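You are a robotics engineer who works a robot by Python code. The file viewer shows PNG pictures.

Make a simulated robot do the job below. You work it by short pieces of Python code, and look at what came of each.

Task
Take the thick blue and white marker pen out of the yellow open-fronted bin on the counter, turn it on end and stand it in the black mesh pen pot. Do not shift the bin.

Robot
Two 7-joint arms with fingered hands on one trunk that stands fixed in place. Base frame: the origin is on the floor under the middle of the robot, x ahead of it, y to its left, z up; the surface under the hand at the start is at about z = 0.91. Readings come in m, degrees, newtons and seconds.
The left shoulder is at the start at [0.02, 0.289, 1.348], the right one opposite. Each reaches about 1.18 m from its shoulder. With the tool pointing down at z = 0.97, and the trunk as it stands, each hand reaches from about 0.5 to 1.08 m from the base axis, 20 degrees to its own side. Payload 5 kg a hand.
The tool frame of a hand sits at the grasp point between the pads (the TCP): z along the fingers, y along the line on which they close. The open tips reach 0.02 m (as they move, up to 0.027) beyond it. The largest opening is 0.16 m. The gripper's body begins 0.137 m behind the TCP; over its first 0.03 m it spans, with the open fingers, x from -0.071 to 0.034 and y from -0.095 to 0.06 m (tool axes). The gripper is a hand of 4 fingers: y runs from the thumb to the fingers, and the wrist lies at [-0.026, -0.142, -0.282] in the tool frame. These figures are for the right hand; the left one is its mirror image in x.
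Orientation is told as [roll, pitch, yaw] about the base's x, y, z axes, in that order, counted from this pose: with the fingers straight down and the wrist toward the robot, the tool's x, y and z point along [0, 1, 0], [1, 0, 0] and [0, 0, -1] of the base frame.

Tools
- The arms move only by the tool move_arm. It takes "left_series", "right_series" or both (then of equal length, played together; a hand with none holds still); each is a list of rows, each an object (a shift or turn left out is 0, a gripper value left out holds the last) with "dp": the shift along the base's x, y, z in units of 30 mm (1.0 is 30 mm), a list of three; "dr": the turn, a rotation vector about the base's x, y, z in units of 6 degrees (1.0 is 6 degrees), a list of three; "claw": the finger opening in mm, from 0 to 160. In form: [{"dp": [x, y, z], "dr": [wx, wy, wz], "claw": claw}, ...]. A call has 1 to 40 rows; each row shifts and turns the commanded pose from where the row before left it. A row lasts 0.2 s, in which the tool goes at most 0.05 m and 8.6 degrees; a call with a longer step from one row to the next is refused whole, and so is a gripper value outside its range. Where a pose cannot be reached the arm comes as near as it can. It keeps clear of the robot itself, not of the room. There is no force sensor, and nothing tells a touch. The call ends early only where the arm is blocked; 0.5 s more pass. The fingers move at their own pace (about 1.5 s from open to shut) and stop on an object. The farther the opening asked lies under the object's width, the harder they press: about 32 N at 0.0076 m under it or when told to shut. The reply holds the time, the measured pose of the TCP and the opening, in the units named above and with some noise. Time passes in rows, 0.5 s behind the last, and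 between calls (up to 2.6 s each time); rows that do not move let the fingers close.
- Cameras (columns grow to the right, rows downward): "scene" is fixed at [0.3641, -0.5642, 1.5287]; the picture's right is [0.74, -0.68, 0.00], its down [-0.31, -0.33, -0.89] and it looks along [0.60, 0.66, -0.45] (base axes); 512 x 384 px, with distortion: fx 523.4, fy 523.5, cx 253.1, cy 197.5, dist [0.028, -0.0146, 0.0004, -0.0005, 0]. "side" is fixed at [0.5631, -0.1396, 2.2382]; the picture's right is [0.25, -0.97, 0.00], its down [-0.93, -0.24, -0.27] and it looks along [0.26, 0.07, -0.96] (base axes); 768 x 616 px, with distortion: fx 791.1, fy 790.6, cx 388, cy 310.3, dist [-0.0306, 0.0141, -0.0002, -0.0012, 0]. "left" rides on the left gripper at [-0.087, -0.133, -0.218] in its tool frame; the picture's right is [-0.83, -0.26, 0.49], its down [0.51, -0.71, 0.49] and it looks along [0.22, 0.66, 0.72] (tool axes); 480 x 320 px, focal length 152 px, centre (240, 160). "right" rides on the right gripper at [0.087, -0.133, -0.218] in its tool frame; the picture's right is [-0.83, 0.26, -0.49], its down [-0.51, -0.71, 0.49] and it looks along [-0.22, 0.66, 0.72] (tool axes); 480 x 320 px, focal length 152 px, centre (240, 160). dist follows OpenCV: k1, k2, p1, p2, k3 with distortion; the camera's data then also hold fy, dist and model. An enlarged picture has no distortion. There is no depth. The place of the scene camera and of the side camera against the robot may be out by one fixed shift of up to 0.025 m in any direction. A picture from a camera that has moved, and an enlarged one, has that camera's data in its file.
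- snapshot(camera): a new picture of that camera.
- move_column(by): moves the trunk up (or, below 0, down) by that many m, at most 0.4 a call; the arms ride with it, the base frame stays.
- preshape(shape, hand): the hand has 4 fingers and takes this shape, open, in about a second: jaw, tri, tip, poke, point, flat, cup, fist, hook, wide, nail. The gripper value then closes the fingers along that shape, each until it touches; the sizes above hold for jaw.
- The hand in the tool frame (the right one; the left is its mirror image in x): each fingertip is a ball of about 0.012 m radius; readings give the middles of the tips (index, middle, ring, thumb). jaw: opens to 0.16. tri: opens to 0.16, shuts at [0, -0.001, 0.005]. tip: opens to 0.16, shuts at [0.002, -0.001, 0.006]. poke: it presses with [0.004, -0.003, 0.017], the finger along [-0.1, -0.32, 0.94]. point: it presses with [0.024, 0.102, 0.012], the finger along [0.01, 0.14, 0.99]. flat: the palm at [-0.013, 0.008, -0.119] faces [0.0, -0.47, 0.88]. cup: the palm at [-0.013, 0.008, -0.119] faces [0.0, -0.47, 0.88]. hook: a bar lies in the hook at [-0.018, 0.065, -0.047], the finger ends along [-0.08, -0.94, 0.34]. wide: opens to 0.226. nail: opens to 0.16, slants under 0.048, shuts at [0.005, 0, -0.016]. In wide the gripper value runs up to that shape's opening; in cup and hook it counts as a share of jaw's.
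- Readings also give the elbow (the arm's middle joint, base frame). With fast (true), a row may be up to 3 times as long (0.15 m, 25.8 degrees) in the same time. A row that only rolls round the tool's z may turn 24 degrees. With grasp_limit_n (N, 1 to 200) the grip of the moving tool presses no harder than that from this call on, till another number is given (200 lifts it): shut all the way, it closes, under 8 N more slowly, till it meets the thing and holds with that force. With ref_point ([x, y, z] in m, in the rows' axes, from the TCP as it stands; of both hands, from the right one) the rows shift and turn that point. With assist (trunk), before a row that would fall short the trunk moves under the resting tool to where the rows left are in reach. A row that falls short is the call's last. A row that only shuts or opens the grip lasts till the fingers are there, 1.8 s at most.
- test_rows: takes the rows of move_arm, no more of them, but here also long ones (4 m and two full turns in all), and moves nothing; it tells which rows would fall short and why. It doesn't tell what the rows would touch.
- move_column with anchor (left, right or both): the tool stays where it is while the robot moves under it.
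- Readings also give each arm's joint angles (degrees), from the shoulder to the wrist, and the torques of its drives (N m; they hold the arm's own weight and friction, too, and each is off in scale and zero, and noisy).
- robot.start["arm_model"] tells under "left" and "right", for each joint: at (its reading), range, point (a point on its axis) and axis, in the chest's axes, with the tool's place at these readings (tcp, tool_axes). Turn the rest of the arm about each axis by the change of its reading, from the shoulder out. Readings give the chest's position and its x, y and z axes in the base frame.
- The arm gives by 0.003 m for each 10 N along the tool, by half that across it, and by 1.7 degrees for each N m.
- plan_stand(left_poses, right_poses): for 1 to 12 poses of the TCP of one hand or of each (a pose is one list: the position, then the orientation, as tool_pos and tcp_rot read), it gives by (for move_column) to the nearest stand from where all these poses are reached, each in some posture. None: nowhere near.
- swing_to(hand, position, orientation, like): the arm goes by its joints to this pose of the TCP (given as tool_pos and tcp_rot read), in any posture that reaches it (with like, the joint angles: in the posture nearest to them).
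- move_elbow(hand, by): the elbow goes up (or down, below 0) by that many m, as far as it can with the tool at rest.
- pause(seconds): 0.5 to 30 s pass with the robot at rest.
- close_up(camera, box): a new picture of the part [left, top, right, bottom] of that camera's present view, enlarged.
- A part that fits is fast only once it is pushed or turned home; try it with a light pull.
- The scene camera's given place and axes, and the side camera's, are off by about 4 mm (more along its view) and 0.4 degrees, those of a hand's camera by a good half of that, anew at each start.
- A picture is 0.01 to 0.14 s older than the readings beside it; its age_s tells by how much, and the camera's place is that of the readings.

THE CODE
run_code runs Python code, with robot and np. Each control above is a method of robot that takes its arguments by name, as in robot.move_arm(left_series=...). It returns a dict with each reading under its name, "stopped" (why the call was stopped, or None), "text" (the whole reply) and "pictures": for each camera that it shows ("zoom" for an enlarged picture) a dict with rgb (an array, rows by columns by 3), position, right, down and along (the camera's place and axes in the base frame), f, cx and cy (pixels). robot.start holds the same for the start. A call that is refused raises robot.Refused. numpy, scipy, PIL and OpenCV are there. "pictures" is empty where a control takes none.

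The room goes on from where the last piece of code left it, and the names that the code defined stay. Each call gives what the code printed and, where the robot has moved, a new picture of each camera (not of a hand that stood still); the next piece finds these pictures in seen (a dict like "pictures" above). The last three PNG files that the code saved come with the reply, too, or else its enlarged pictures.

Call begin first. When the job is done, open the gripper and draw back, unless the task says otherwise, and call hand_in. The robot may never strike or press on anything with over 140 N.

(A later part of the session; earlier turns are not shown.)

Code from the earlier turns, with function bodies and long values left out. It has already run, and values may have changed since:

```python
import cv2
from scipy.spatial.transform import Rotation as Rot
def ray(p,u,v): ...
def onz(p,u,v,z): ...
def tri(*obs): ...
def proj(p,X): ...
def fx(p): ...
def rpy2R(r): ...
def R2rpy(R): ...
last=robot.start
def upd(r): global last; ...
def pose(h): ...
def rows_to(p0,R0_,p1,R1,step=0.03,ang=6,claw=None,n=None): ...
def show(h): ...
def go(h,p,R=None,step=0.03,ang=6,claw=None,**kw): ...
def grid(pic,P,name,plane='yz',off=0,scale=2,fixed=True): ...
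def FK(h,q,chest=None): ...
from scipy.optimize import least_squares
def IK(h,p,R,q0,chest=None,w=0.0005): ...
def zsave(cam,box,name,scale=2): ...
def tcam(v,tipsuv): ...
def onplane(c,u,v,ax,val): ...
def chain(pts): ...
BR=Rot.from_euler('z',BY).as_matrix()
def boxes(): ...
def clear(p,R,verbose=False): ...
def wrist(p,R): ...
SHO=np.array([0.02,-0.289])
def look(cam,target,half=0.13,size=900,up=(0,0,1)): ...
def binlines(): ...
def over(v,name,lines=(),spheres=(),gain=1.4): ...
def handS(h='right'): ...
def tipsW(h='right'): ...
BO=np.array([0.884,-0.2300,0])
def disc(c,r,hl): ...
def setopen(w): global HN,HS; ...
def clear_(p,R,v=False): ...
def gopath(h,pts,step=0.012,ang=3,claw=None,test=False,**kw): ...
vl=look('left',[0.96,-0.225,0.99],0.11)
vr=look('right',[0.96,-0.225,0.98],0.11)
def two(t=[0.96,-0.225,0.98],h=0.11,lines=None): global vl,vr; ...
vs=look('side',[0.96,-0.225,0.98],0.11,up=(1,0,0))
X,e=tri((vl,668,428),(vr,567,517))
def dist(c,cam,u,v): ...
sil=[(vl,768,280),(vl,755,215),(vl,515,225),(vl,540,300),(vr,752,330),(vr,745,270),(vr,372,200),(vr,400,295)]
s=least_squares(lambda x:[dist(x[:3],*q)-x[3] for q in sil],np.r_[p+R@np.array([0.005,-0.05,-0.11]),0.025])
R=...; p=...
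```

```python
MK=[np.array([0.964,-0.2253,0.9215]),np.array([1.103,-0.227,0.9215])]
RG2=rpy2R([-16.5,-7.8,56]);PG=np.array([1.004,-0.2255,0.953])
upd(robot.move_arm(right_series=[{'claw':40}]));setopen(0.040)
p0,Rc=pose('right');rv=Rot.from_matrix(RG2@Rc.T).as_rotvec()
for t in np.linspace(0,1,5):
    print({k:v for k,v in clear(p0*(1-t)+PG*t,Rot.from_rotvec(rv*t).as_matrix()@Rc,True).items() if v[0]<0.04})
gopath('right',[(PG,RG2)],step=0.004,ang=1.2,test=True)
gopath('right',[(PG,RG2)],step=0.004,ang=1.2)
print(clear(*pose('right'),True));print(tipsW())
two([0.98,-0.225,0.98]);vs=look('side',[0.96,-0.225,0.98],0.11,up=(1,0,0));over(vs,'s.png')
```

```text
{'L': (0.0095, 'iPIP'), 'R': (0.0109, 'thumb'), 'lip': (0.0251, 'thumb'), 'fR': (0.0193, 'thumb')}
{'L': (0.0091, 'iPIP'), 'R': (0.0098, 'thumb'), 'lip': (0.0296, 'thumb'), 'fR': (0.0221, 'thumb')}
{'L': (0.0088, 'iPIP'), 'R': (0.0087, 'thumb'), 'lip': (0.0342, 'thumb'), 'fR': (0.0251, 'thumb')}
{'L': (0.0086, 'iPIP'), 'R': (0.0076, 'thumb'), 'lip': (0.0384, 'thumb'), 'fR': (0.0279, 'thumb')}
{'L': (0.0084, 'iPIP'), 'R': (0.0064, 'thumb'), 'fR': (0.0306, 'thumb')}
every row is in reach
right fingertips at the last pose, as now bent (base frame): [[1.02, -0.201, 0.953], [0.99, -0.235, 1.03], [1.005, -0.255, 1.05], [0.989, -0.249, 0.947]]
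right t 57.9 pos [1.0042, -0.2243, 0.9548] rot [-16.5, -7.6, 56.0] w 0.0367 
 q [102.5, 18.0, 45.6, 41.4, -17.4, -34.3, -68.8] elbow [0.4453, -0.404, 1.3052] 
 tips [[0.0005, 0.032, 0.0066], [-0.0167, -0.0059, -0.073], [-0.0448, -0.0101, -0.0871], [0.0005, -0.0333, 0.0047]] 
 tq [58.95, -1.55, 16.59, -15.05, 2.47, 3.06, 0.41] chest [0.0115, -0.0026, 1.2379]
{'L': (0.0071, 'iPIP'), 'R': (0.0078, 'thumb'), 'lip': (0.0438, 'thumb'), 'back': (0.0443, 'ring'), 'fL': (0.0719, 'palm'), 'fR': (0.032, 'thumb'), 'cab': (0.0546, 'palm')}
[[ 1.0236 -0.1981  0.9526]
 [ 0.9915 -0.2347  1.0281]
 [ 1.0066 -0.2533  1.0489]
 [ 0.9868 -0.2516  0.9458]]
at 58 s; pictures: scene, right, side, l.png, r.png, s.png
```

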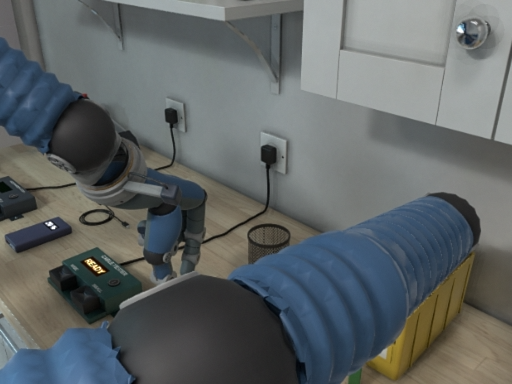

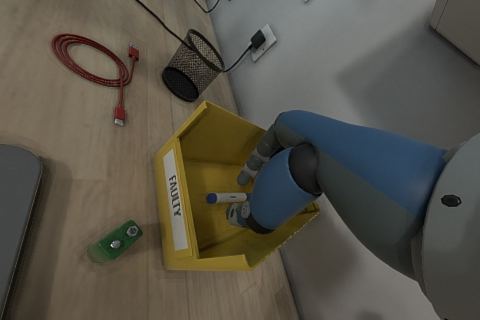

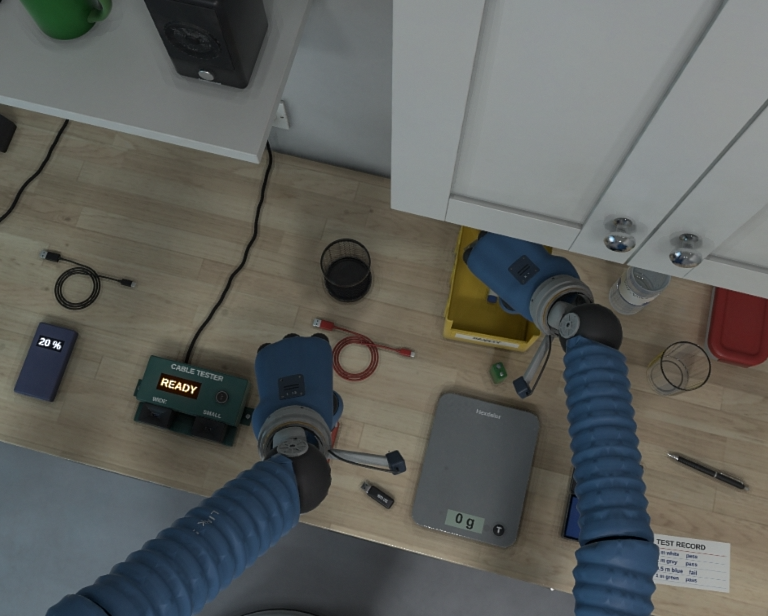

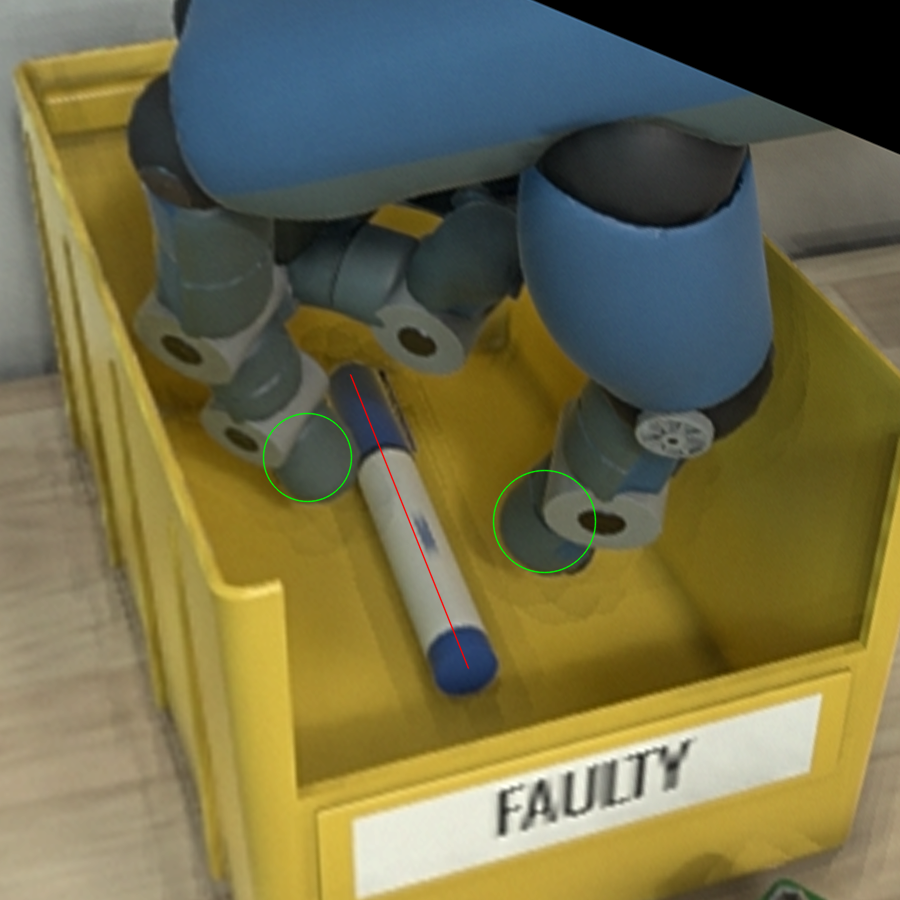

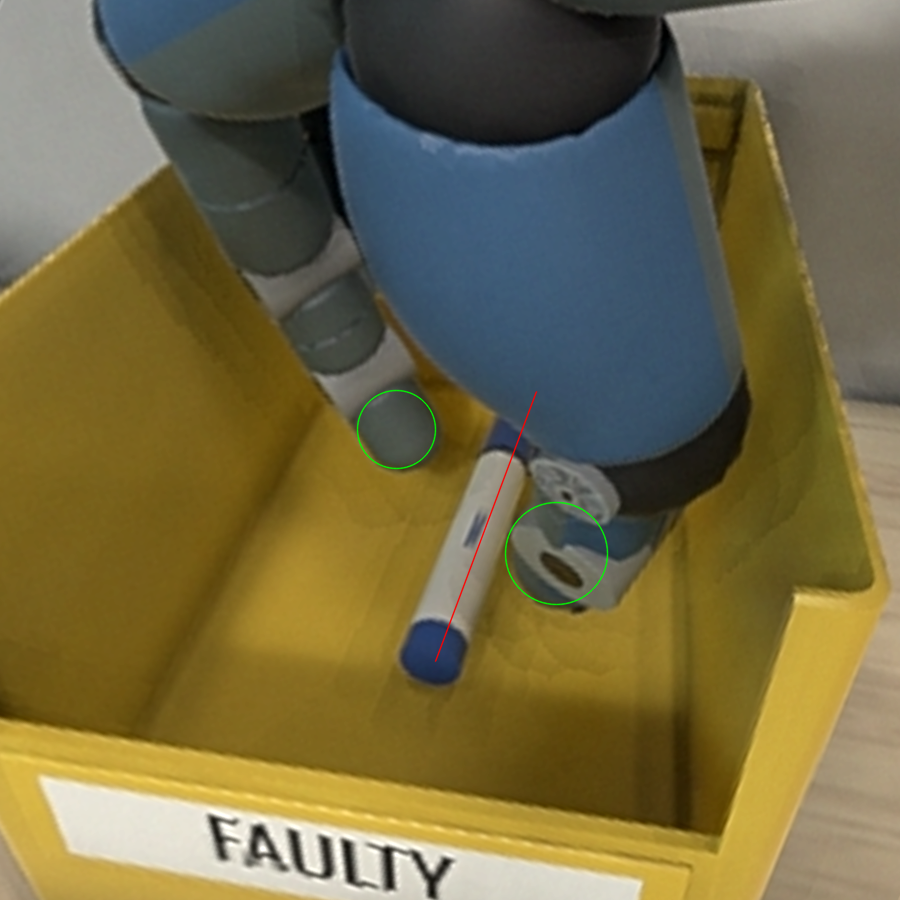

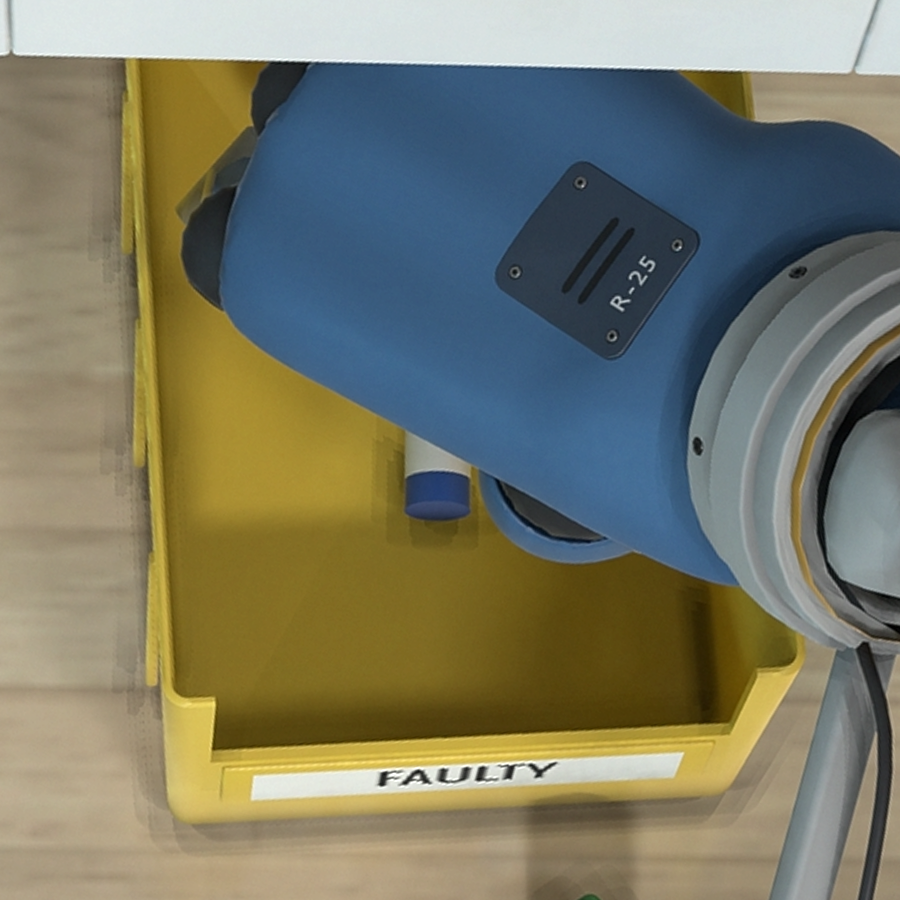

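```python
def rel(h,d,n=1,rv=(0,0,0),claw=None,**kw):
    row={'dp':[float(x)/n/0.03 for x in d],'dr':[float(x)/n/6 for x in rv]}
    if claw is not None: row['claw']=claw
    r=upd(robot.move_arm(**{h+'_series':[dict(row) for _ in range(n)]},**kw))
    print(r[h+'_tool_pos'],r[h+'_tcp_rot'],r[h+'_grip_width'],r[h+'_joint torques']);return r
rel('right',[0,0,-0.012],4)
t0=last['right_joint torques'][0]
for i in range(5):
    rel('right',[0,0,-0.0018]);print(tipsW()[[0,3]].ravel())
    if last['right_joint torques'][0]<t0-2.5: print('touch');break
two([0.99,-0.225,0.96],0.08)
```

```text
[1.004, -0.2242, 0.9424] [-16.5, -7.7, 56.1] 0.0367 [60.15, -0.01, 16.59, -14.46, 2.27, 3.0, 0.32]
[1.0021, -0.2245, 0.9424] [-16.5, -7.7, 56.1] 0.0367 [59.19, 0.29, 16.32, -13.91, 2.29, 2.79, 0.4]
[ 1.0214 -0.1982  0.9403  0.9848 -0.2519  0.9333]
[1.0016, -0.2248, 0.9421] [-16.7, -7.6, 56.1] 0.0368 [56.5, -1.09, 15.56, -13.29, 2.08, 2.53, 0.29]
[ 1.0209 -0.1986  0.9399  0.9854 -0.2535  0.9334]
touch
at 60 s; pictures: scene, right, side, l.png, r.png
```

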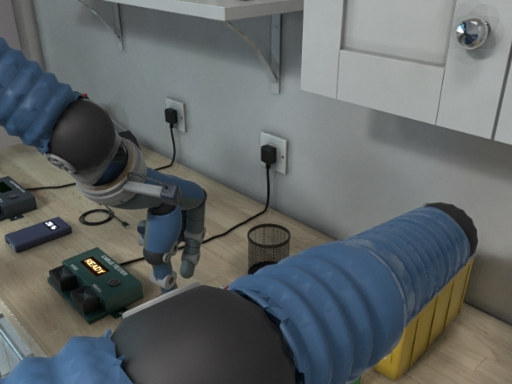

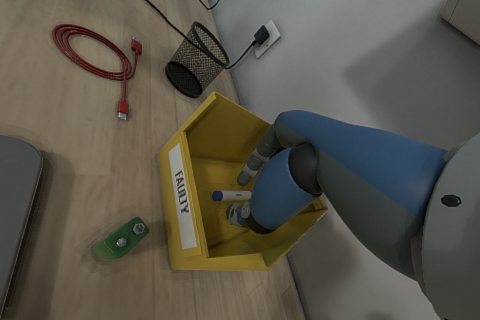

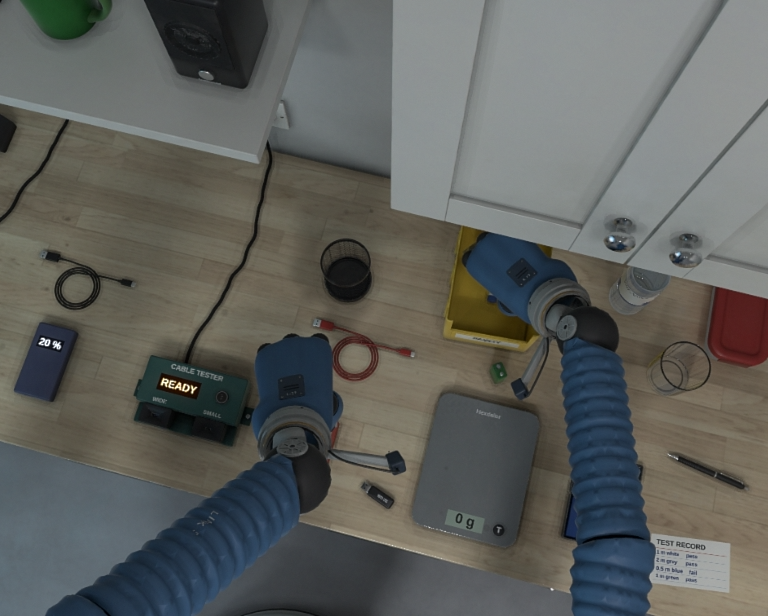

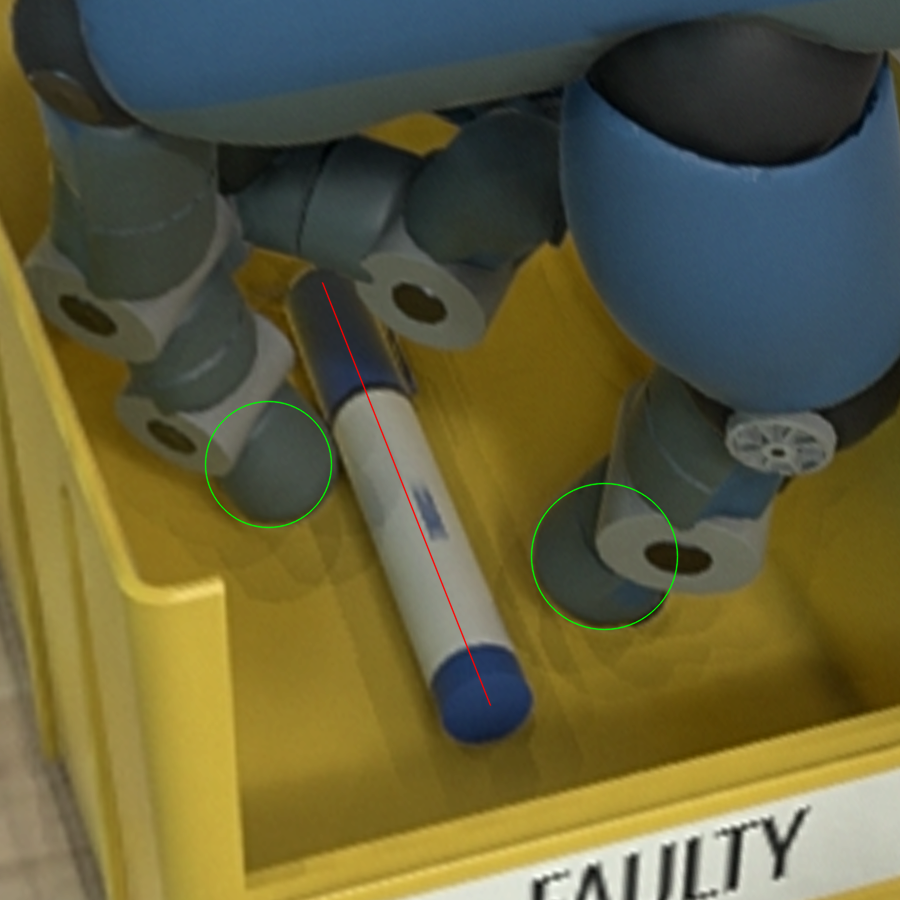

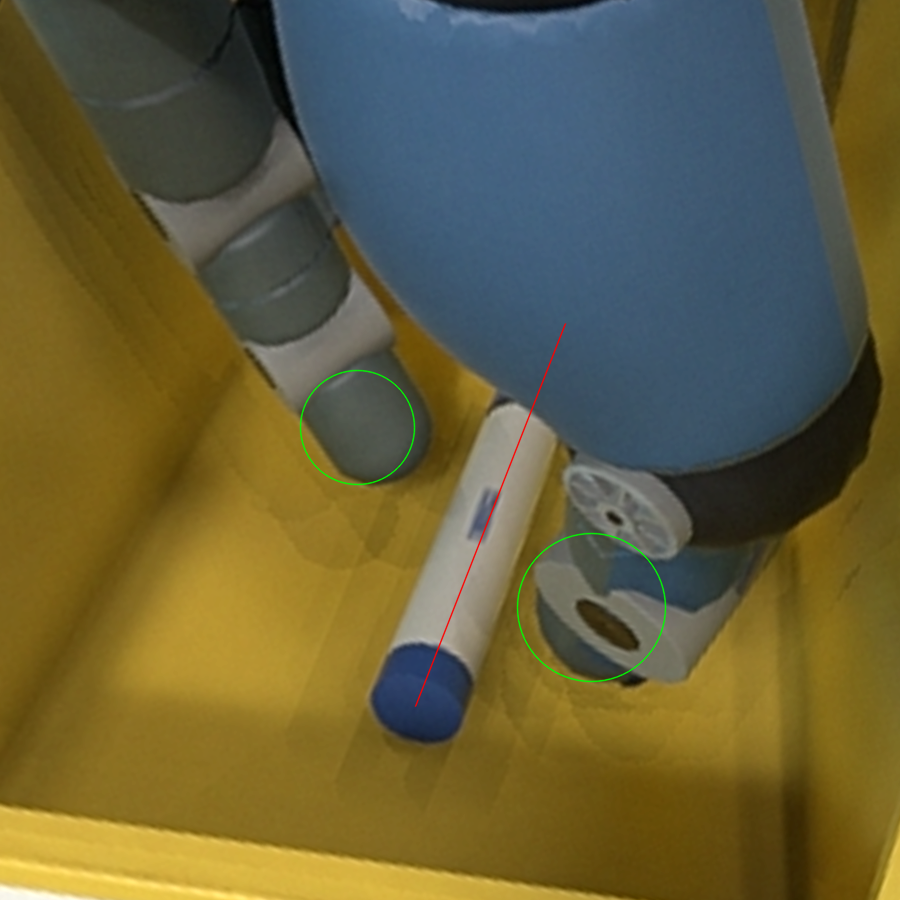

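```python
print(last['right_fingertips'])
print('rear',tri((vl,485,709),(vr,419,713)))
print('thumb',tri((vl,598,560),(vr,602,612)),'nail',tri((vl,650,619),(vr,632,684)))
print('index',tri((vl,279,467),(vr,374,430)))
print('logo',tri((vl,429,514),(vr,484,514)))
print('tIP',tri((vl,678,558),(vr,608,625)),'wheel',tri((vl,778,453),(vr,615,518)))
print(tipsW())
def bincheck():
    v=look('side',[0.96,-0.225,0.98],0.11,up=(1,0,0))
    g=lambda im:cv2.cvtColor(im,cv2.COLOR_RGB2GRAY).astype(np.float32)
    out=[]
    for (x0,y0,x1,y1) in [(150,670,330,830),(520,730,720,815)]:
        m=cv2.matchTemplate(g(v['rgb'])[y0-40:y1+40,x0-40:x1+40],g(REF)[y0:y1,x0:x1],cv2.TM_CCOEFF_NORMED)
        _,mx,_,loc=cv2.minMaxLoc(m);out.append((round((loc[0]-40)*0.244,1),round((loc[1]-40)*0.244,1),round(mx,2)))
    print('bin shift mm (right,toward robot)',out);return v
REF=vs['rgb'].copy()
v=bincheck();over(v,'s.png')
z=look('left',tipsW()[3],0.035);over(z,'l.png',gain=2)
z=look('right',tipsW()[3],0.035);over(z,'r.png',gain=2)
```

```text
[[0.0005, 0.032, 0.0066], [-0.0167, -0.0059, -0.073], [-0.0448, -0.0101, -0.0871], [-0.0012, -0.0337, 0.0048]]
rear (array([ 0.9664, -0.2252,  0.9179]), [0.0004, 0.0004])
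thumb (array([ 0.9912, -0.2542,  0.9268]), [0.0, 0.0]) nail (array([ 0.9822, -0.2618,  0.9182]), [0.0002, 0.0002])
index (array([ 1.0227, -0.2001,  0.9372]), [0.0006, 0.0006])
logo (array([ 1.0112, -0.2266,  0.9288]), [0.0005, 0.0005])
tIP (array([ 0.9617, -0.2584,  0.9508]), [0.0002, 0.0002]) wheel (array([ 0.9301, -0.261 ,  0.9975]), [0.0004, 0.0004])
[[ 1.0209 -0.1986  0.9399]
 [ 0.9887 -0.2351  1.0154]
 [ 1.0038 -0.2537  1.0362]
 [ 0.9854 -0.2535  0.9334]]
bin shift mm (right,toward robot) [(0.0, 0.0, 1.0), (0.0, 0.0, 1.0)]
at 60 s; pictures: s.png, l.png, r.png
```

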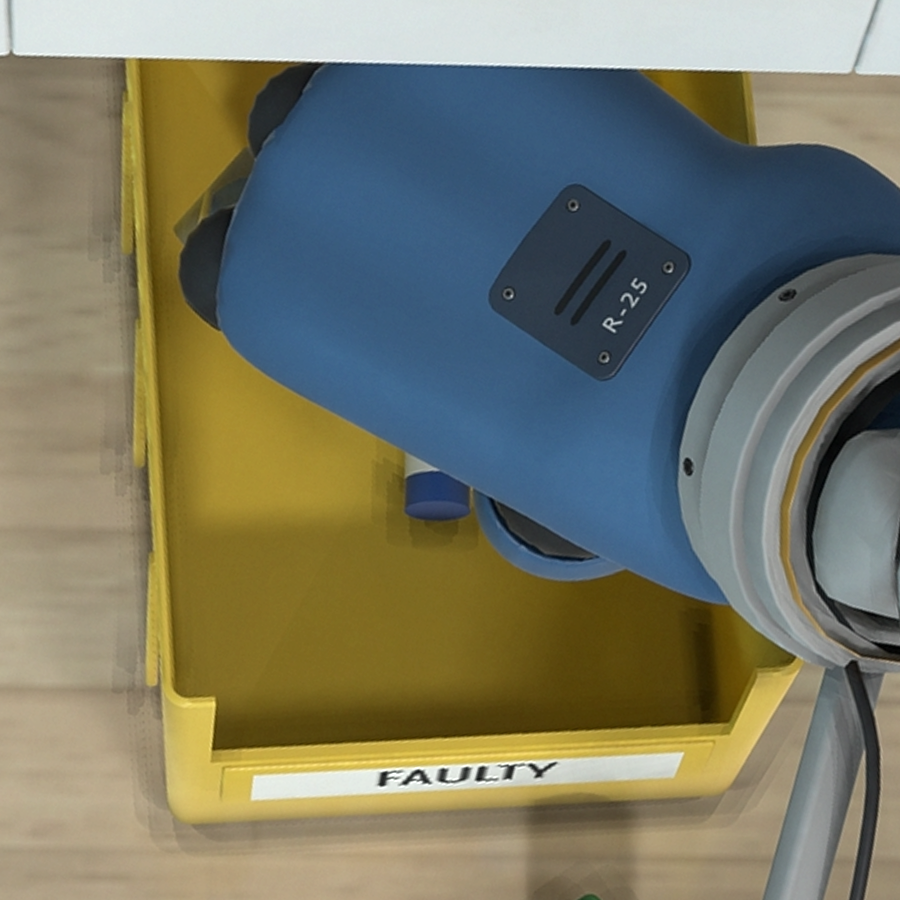

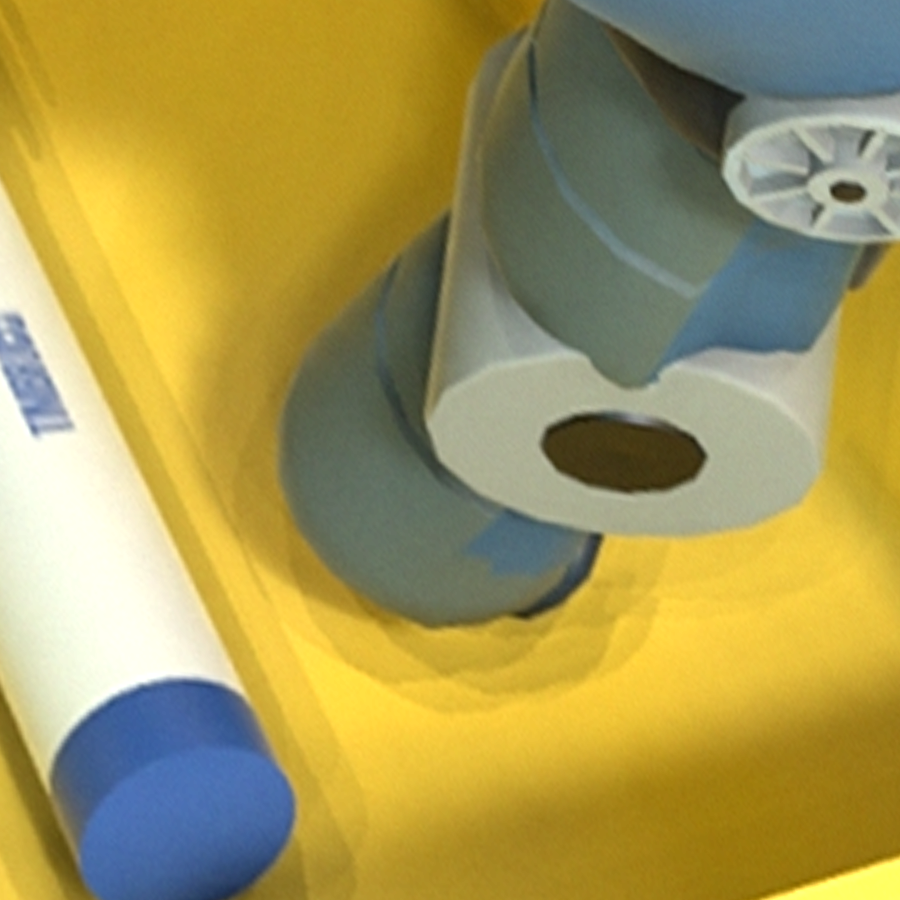

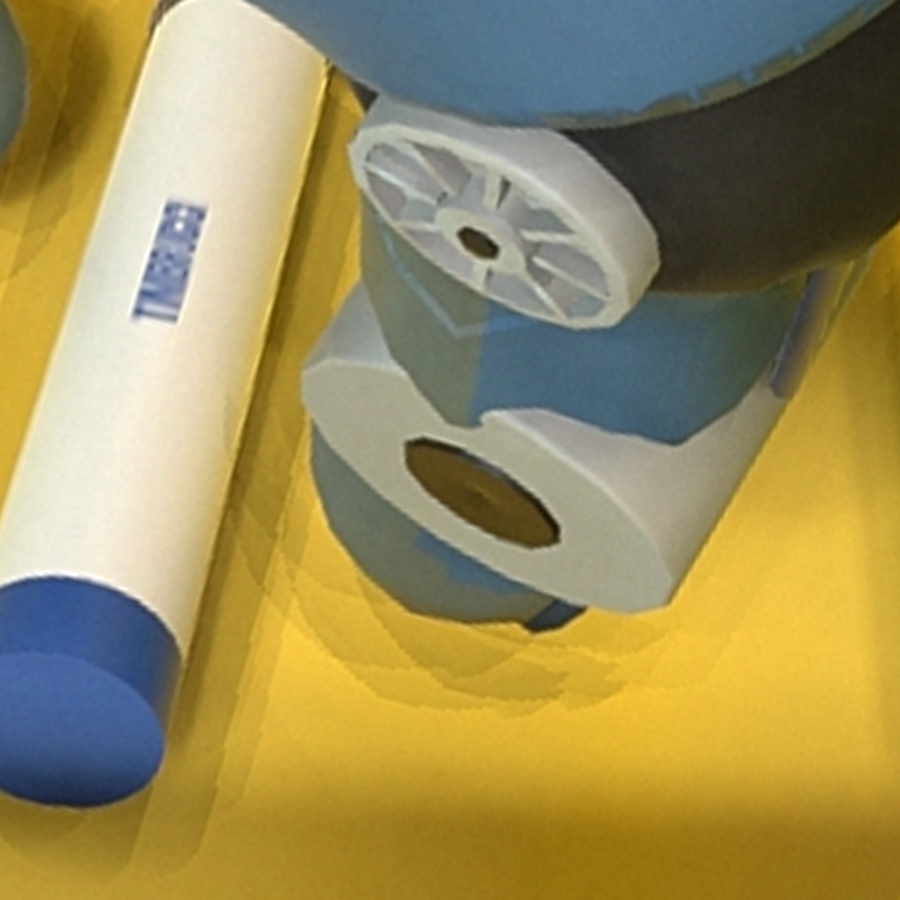

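```python
rel('right',[0,0,0.008],2)
setopen(0.032)
for gx in [0.975,0.99,1.005]:
  for ps in [70,60,55,50,45,40,30]:
    res=[]
    for gy in np.arange(-0.265,-0.215,0.001):
     for al in np.arange(0,35,1.):
        p=np.array([gx,gy,0.934]);R=rpy2R([-al,1.0,ps]);wv=wrist(p,R)
        d=np.linalg.norm(wv[:2]-SHO)
        if 0.845<d<0.856: res.append((min(clear(p+[0,0,h],R) for h in (0,0.03)),float(al),round(float(gy),3),round(float(d),3)))
    if not res: continue
    b=max(res);o=clear(np.array([gx,b[2],0.934]),rpy2R([-b[1],1.0,ps]),True)
    print(gx,ps,b,{k:v for k,v in o.items() if v[0]<0.02})
```

```text
[1.0046, -0.2235, 0.9478] [-16.7, -7.7, 56.1] 0.0382 [59.51, -0.61, 16.5, -13.94, 2.41, 2.96, 0.35]
0.975 70 (0.0011, 17.0, -0.231, 0.856) {'L': (0.0014, 'index'), 'R': (0.0011, 'thumb'), 'fR': (0.0148, 'thumb')}
0.975 60 (0.0045, 13.0, -0.233, 0.855) {'L': (0.0045, 'index'), 'R': (0.0047, 'thumb'), 'fR': (0.0187, 'thumb')}
0.975 55 (0.0066, 11.0, -0.233, 0.854) {'L': (0.0066, 'index'), 'R': (0.0073, 'thumb')}
0.975 50 (0.0096, 9.0, -0.233, 0.854) {'L': (0.0096, 'index'), 'R': (0.0098, 'thumb')}
0.975 45 (0.0125, 7.0, -0.232, 0.853) {'L': (0.0125, 'index'), 'R': (0.0131, 'thumb')}
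0.975 40 (0.0161, 5.0, -0.231, 0.851) {'L': (0.0163, 'index'), 'R': (0.0161, 'ring')}
0.975 30 (0.0182, 1.0, -0.221, 0.847) {'L': (0.0182, 'index'), 'R': (0.0185, 'ring')}
0.99 70 (-0.0001, 21.0, -0.233, 0.852) {'L': (-0.0001, 'index'), 'R': (0.0001, 'thumb')}
0.99 60 (0.0035, 17.0, -0.236, 0.852) {'L': (0.0036, 'index'), 'R': (0.0035, 'thumb')}
0.99 55 (0.0057, 15.0, -0.236, 0.853) {'L': (0.0057, 'index'), 'R': (0.0065, 'thumb')}
0.99 50 (0.0086, 13.0, -0.236, 0.853) {'L': (0.0086, 'index'), 'R': (0.0093, 'thumb')}
0.99 45 (0.012, 11.0, -0.236, 0.853) {'L': (0.0122, 'index'), 'R': (0.012, 'thumb')}
0.99 40 (0.0154, 9.0, -0.235, 0.853) {'L': (0.0156, 'index'), 'R': (0.0156, 'thumb')}
0.99 30 (0.0173, 7.0, -0.229, 0.847) {'L': (0.0173, 'index'), 'R': (0.018, 'ring')}
1.005 70 (-0.0012, 25.0, -0.235, 0.849) {'L': (-0.0012, 'index'), 'R': (-0.0011, 'thumb')}
1.005 60 (0.0021, 20.0, -0.238, 0.855) {'L': (0.0021, 'index'), 'R': (0.0025, 'thumb')}
1.005 55 (0.0046, 18.0, -0.239, 0.856) {'L': (0.0046, 'index'), 'R': (0.0048, 'thumb')}
1.005 50 (0.0068, 17.0, -0.241, 0.853) {'L': (0.0073, 'index'), 'R': (0.0068, 'tIP')}
1.005 45 (0.0098, 15.0, -0.24, 0.854) {'L': (0.0098, 'index'), 'R': (0.0103, 'tIP')}
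1.005 40 (0.0131, 13.0, -0.239, 0.856) {'L': (0.0131, 'index'), 'R': (0.0141, 'tIP')}
1.005 30 (0.0152, 12.0, -0.236, 0.85) {'L': (0.0152, 'index'), 'R': (0.0157, 'ring')}
at 62 s; pictures: scene, right, side
```

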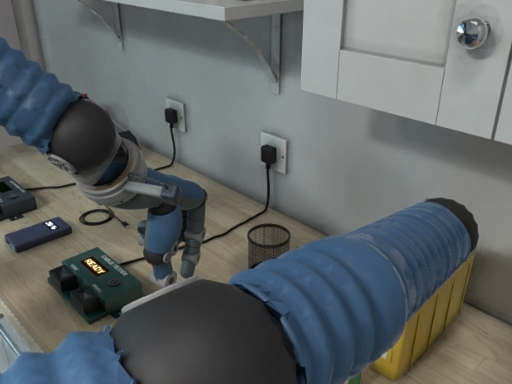

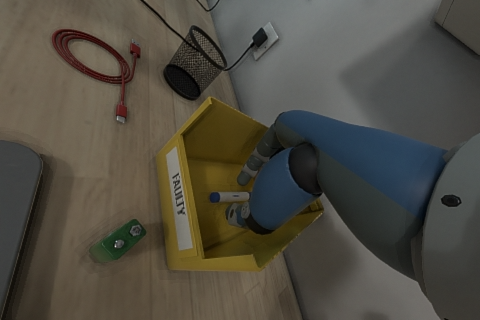

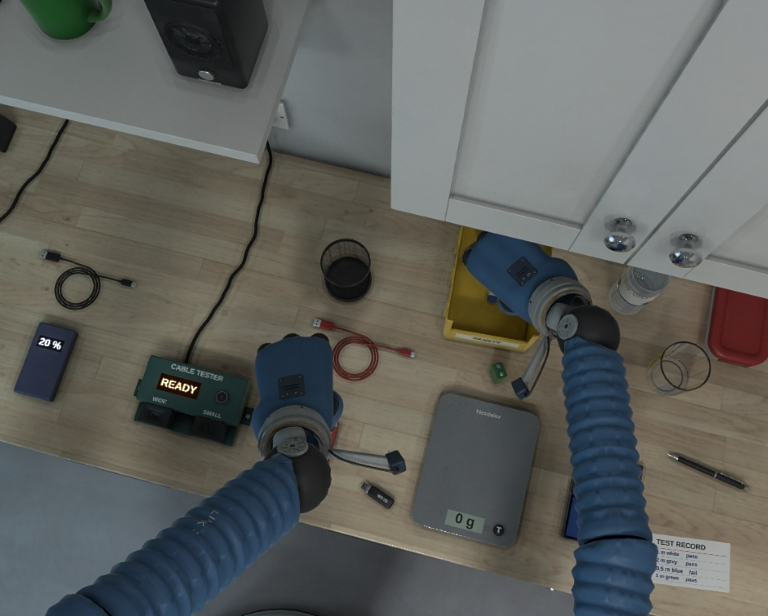

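```python
setopen(0.038)
for gx in [0.96,0.975,0.99,1.0,1.01,1.025]:
  for ps in [60,55,50,45]:
    res=[]
    for gy in np.arange(-0.25,-0.215,0.001):
     for al in np.arange(0,35,1.):
        p=np.array([gx,gy,0.938]);R=rpy2R([-al,-3.0,ps]);wv=wrist(p,R)
        d=np.linalg.norm(wv[:2]-SHO)
        if 0.845<d<0.855: res.append((min(clear(p+[0,0,h],R) for h in (0,0.03)),float(al),round(float(gy),3),round(float(d),3)))
    if not res: continue
    b=max(res);o=clear(np.array([gx,b[2],0.938]),rpy2R([-b[1],-3.0,ps]),True)
    print(gx,ps,b,{k:v for k,v in o.items() if v[0]<0.02})
gopath('right',[([1.0,-0.232,0.948],rpy2R([-15,-3,54]))],step=0.003,ang=1,test=True)
```

```text
0.96 60 (0.0047, 9.0, -0.225, 0.848) {'L': (0.0047, 'iPIP'), 'R': (0.0054, 'thumb'), 'lip': (0.0118, 'thumb'), 'fR': (0.0082, 'thumb')}
0.96 55 (0.0072, 7.0, -0.225, 0.845) {'L': (0.0072, 'iPIP'), 'R': (0.0079, 'thumb'), 'lip': (0.0104, 'thumb'), 'fR': (0.0089, 'thumb')}
0.96 50 (0.0099, 4.0, -0.224, 0.846) {'L': (0.01, 'iPIP'), 'R': (0.0105, 'thumb'), 'lip': (0.0099, 'thumb'), 'fR': (0.0102, 'thumb')}
0.96 45 (0.0102, 0.0, -0.219, 0.85) {'L': (0.0104, 'iPIP'), 'R': (0.0158, 'thumb'), 'lip': (0.0102, 'thumb'), 'fR': (0.0145, 'thumb')}
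0.975 60 (0.0048, 11.0, -0.226, 0.854) {'L': (0.0056, 'index'), 'R': (0.0048, 'thumb'), 'fR': (0.017, 'thumb')}
0.975 55 (0.0075, 9.0, -0.226, 0.852) {'L': (0.0079, 'index'), 'R': (0.0075, 'thumb'), 'fR': (0.0187, 'thumb')}
0.975 50 (0.0103, 6.0, -0.225, 0.853) {'L': (0.0108, 'iPIP'), 'R': (0.0103, 'thumb')}
0.975 45 (0.0138, 5.0, -0.225, 0.847) {'L': (0.014, 'index'), 'R': (0.0138, 'thumb'), 'lip': (0.0198, 'thumb')}
0.99 60 (0.0042, 16.0, -0.229, 0.848) {'L': (0.0042, 'index'), 'R': (0.0045, 'thumb')}
0.99 55 (0.007, 12.0, -0.228, 0.854) {'L': (0.0072, 'index'), 'R': (0.007, 'thumb')}
0.99 50 (0.0099, 10.0, -0.228, 0.853) {'L': (0.01, 'index'), 'R': (0.0099, 'thumb')}
0.99 45 (0.0131, 7.0, -0.226, 0.854) {'L': (0.0131, 'index'), 'R': (0.0137, 'thumb')}
1.0 60 (0.0038, 18.0, -0.23, 0.849) {'L': (0.0038, 'index'), 'R': (0.0042, 'thumb')}
1.0 55 (0.0062, 15.0, -0.23, 0.852) {'L': (0.0062, 'index'), 'R': (0.0067, 'thumb')}
1.0 50 (0.009, 12.0, -0.23, 0.855) {'L': (0.0099, 'index'), 'R': (0.009, 'thumb')}
1.0 45 (0.0123, 10.0, -0.229, 0.853) {'L': (0.0123, 'index'), 'R': (0.013, 'thumb')}
1.01 60 (0.0036, 21.0, -0.232, 0.846) {'L': (0.0037, 'index'), 'R': (0.0036, 'thumb')}
1.01 55 (0.0057, 17.0, -0.232, 0.854) {'L': (0.0066, 'index'), 'R': (0.0057, 'thumb')}
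1.01 50 (0.0087, 15.0, -0.232, 0.853) {'L': (0.0087, 'index'), 'R': (0.009, 'thumb')}
1.01 45 (0.0117, 13.0, -0.232, 0.853) {'L': (0.0117, 'index'), 'R': (0.0123, 'thumb')}
1.025 60 (0.003, 23.0, -0.233, 0.853) {'L': (0.0036, 'index'), 'R': (0.003, 'thumb')}
1.025 55 (0.0054, 21.0, -0.234, 0.853) {'L': (0.0054, 'index'), 'R': (0.0058, 'thumb')}
1.025 50 (0.0078, 19.0, -0.235, 0.853) {'L': (0.0078, 'index'), 'R': (0.0086, 'thumb')}
1.025 45 (0.0109, 17.0, -0.236, 0.854) {'L': (0.0112, 'index'), 'R': (0.0109, 'tIP'), 'back': (0.018, 'ring')}
every row is in reach
right fingertips at the last pose, as now bent (base frame): [[1.019, -0.207, 0.942], [0.99, -0.239, 1.022], [1.006, -0.258, 1.042], [0.98, -0.261, 0.941]]
at 62 s; pictures: scene, side
```

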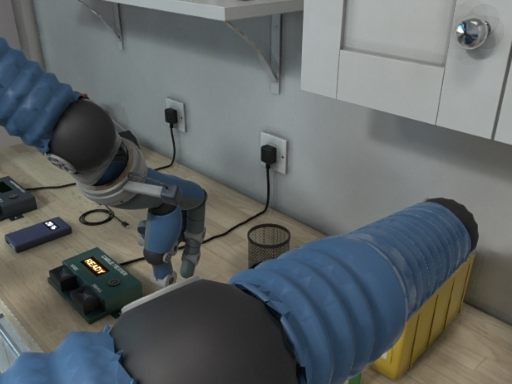

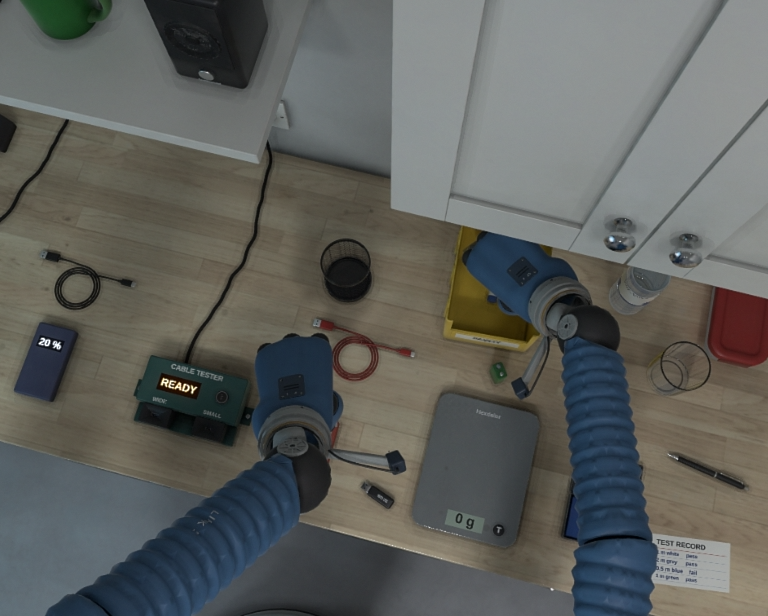

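```python
RG3=rpy2R([-17,-3.5,54.5]);PG=np.array([1.008,-0.231,0.947])
p0,Rc=pose('right');rv=Rot.from_matrix(RG3@Rc.T).as_rotvec()
for t in np.linspace(0,1,3):
    print({k:v for k,v in clear(p0*(1-t)+PG*t,Rot.from_rotvec(rv*t).as_matrix()@Rc,True).items() if v[0]<0.04})
gopath('right',[(PG,RG3)],step=0.002,ang=0.6,test=True)
gopath('right',[(PG,RG3)],step=0.002,ang=0.6)
print(clear(*pose('right'),True));print(tipsW())
two([0.99,-0.225,0.97],0.1);over(bincheck(),'s.png')
```

```text
{'L': (0.0067, 'iPIP'), 'R': (0.0088, 'thumb'), 'fR': (0.0317, 'thumb')}
{'L': (0.0082, 'index'), 'R': (0.0078, 'thumb'), 'fR': (0.0345, 'thumb')}
{'L': (0.0085, 'index'), 'R': (0.0069, 'thumb'), 'back': (0.0373, 'ring'), 'fR': (0.0374, 'thumb')}
every row is in reach
right fingertips at the last pose, as now bent (base frame): [[1.027, -0.206, 0.942], [0.996, -0.237, 1.021], [1.011, -0.256, 1.042], [0.989, -0.26, 0.94]]
right t 63.7 pos [1.0059, -0.2305, 0.9476] rot [-16.8, -3.5, 54.8] w 0.0382 
 q [102.1, 14.6, 42.0, 36.8, -18.7, -37.3, -65.0] elbow [0.4535, -0.3814, 1.3025] 
 tips [[0.0005, 0.032, 0.0066], [-0.0167, -0.0059, -0.073], [-0.0448, -0.0101, -0.0871], [-0.0005, -0.0337, 0.0048]] 
 tq [59.28, 0.64, 14.26, -16.48, 2.27, 3.0, 0.24] chest [0.0115, -0.0024, 1.2379]
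{'L': (0.0085, 'index'), 'R': (0.007, 'thumb'), 'lip': (0.0454, 'thumb'), 'back': (0.0393, 'ring'), 'fL': (0.0723, 'palm'), 'fR': (0.036, 'thumb'), 'cab': (0.0452, 'palm')}
[[ 1.0257 -0.2049  0.9431]
 [ 0.9957 -0.2361  1.0218]
 [ 1.0112 -0.2538  1.0431]
 [ 0.9882 -0.2588  0.9411]]
bin shift mm (right,toward robot) [(0.0, 0.0, 1.0), (0.0, 0.0, 1.0)]
at 64 s; pictures: scene, right, side, l.png, r.png, s.png
```

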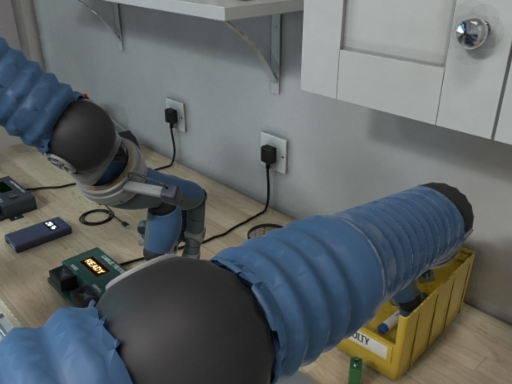

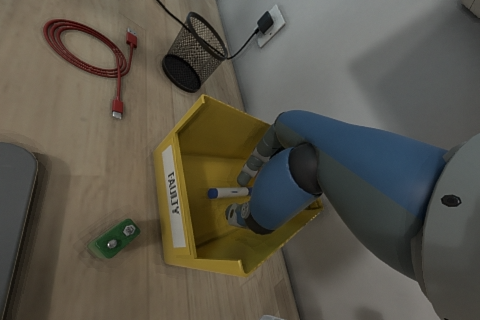

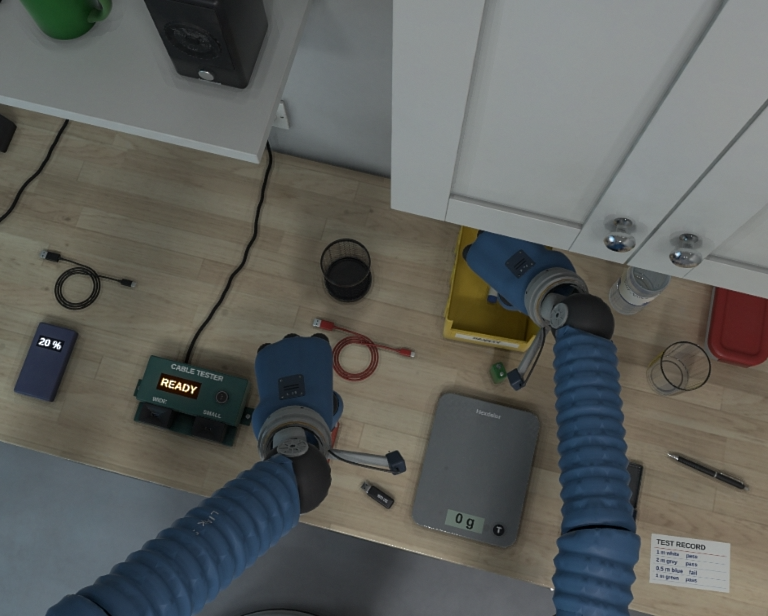

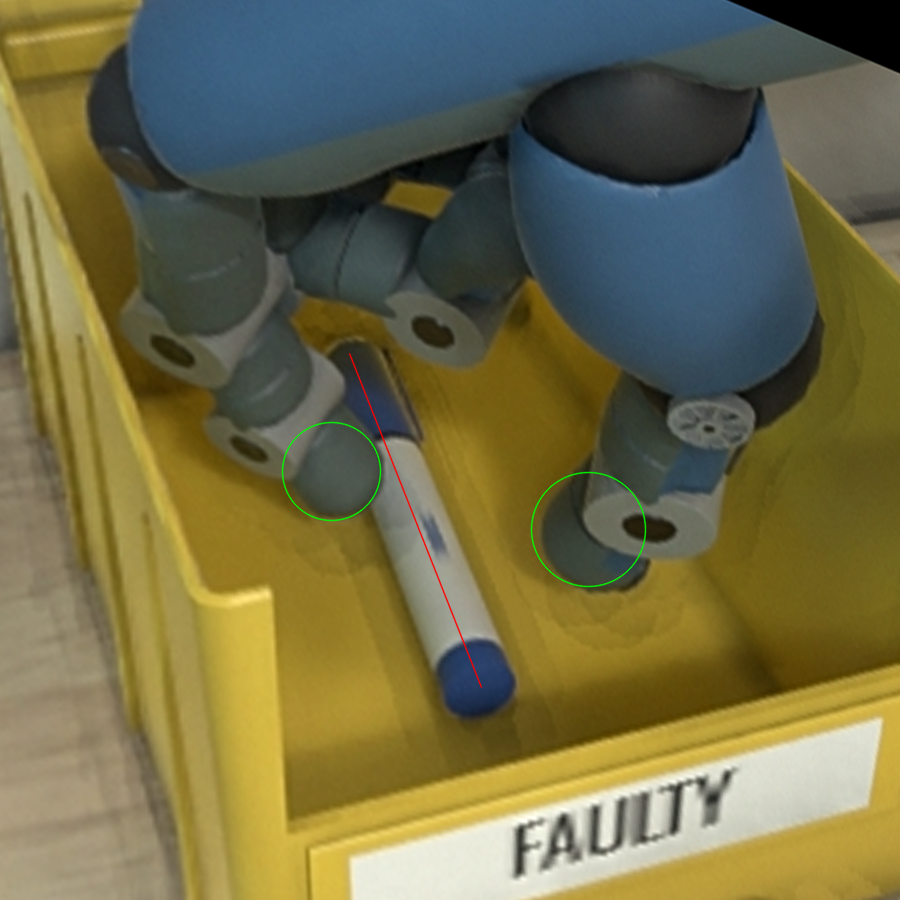

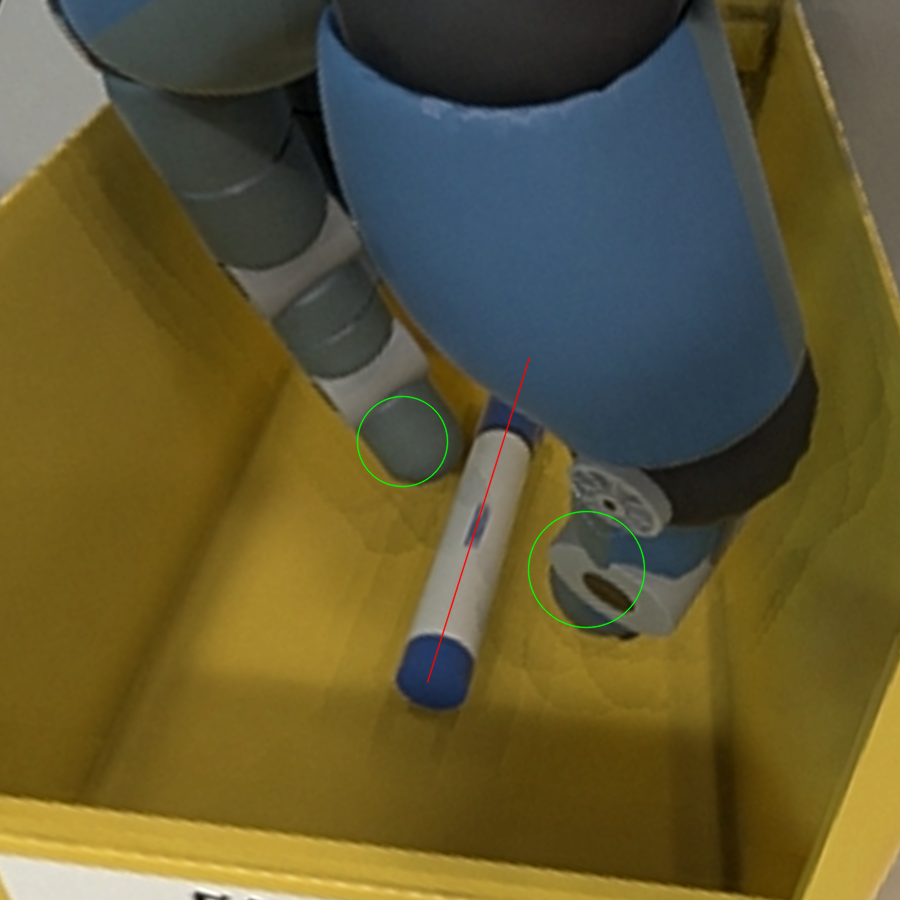

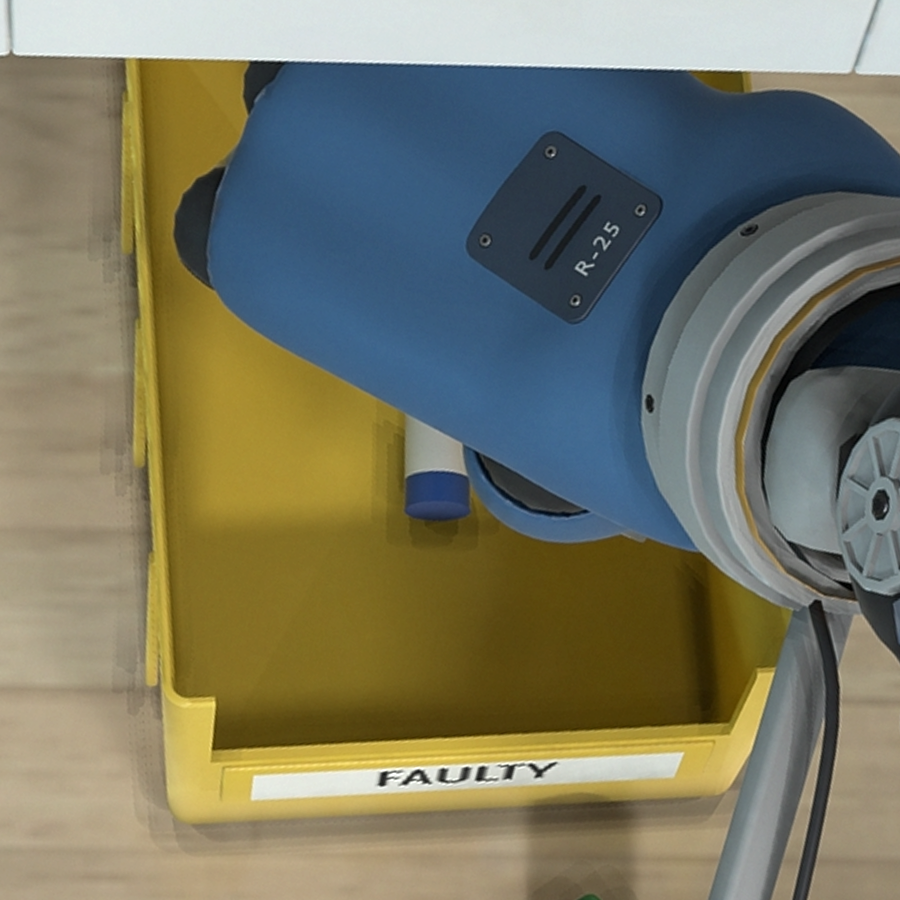

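```python
rel('right',[0.002,0.001,-0.0068],4);print(tipsW()[[0,3]])
rel('right',[0,0,0],claw=27,grasp_limit_n=5);print(tipsW()[[0,3]],last['right_fingertips'])
two([1.01,-0.23,0.95],0.08);bincheck()
```

```text
[1.008, -0.2305, 0.9386] [-16.7, -3.6, 54.6] 0.0382 [61.11, -0.67, 14.37, -15.54, 2.31, 3.03, 0.29]
[[ 1.0279 -0.205   0.9342]
 [ 0.9902 -0.2588  0.932 ]]
[1.0083, -0.2299, 0.9394] [-16.6, -3.6, 54.7] 0.0276 [59.71, -0.37, 14.27, -16.02, 2.28, 2.96, 0.26]
[[ 1.0224 -0.2096  0.9343]
 [ 0.9935 -0.2523  0.9339]] [[0.0021, 0.0243, 0.0063], [-0.0151, -0.0061, -0.0735], [-0.0448, -0.0101, -0.0871], [0.0003, -0.0271, 0.0039]]
bin shift mm (right,toward robot) [(0.0, 0.0, 1.0), (0.0, 0.0, 1.0)]
at 66 s; pictures: scene, right, side, l.png, r.png
```

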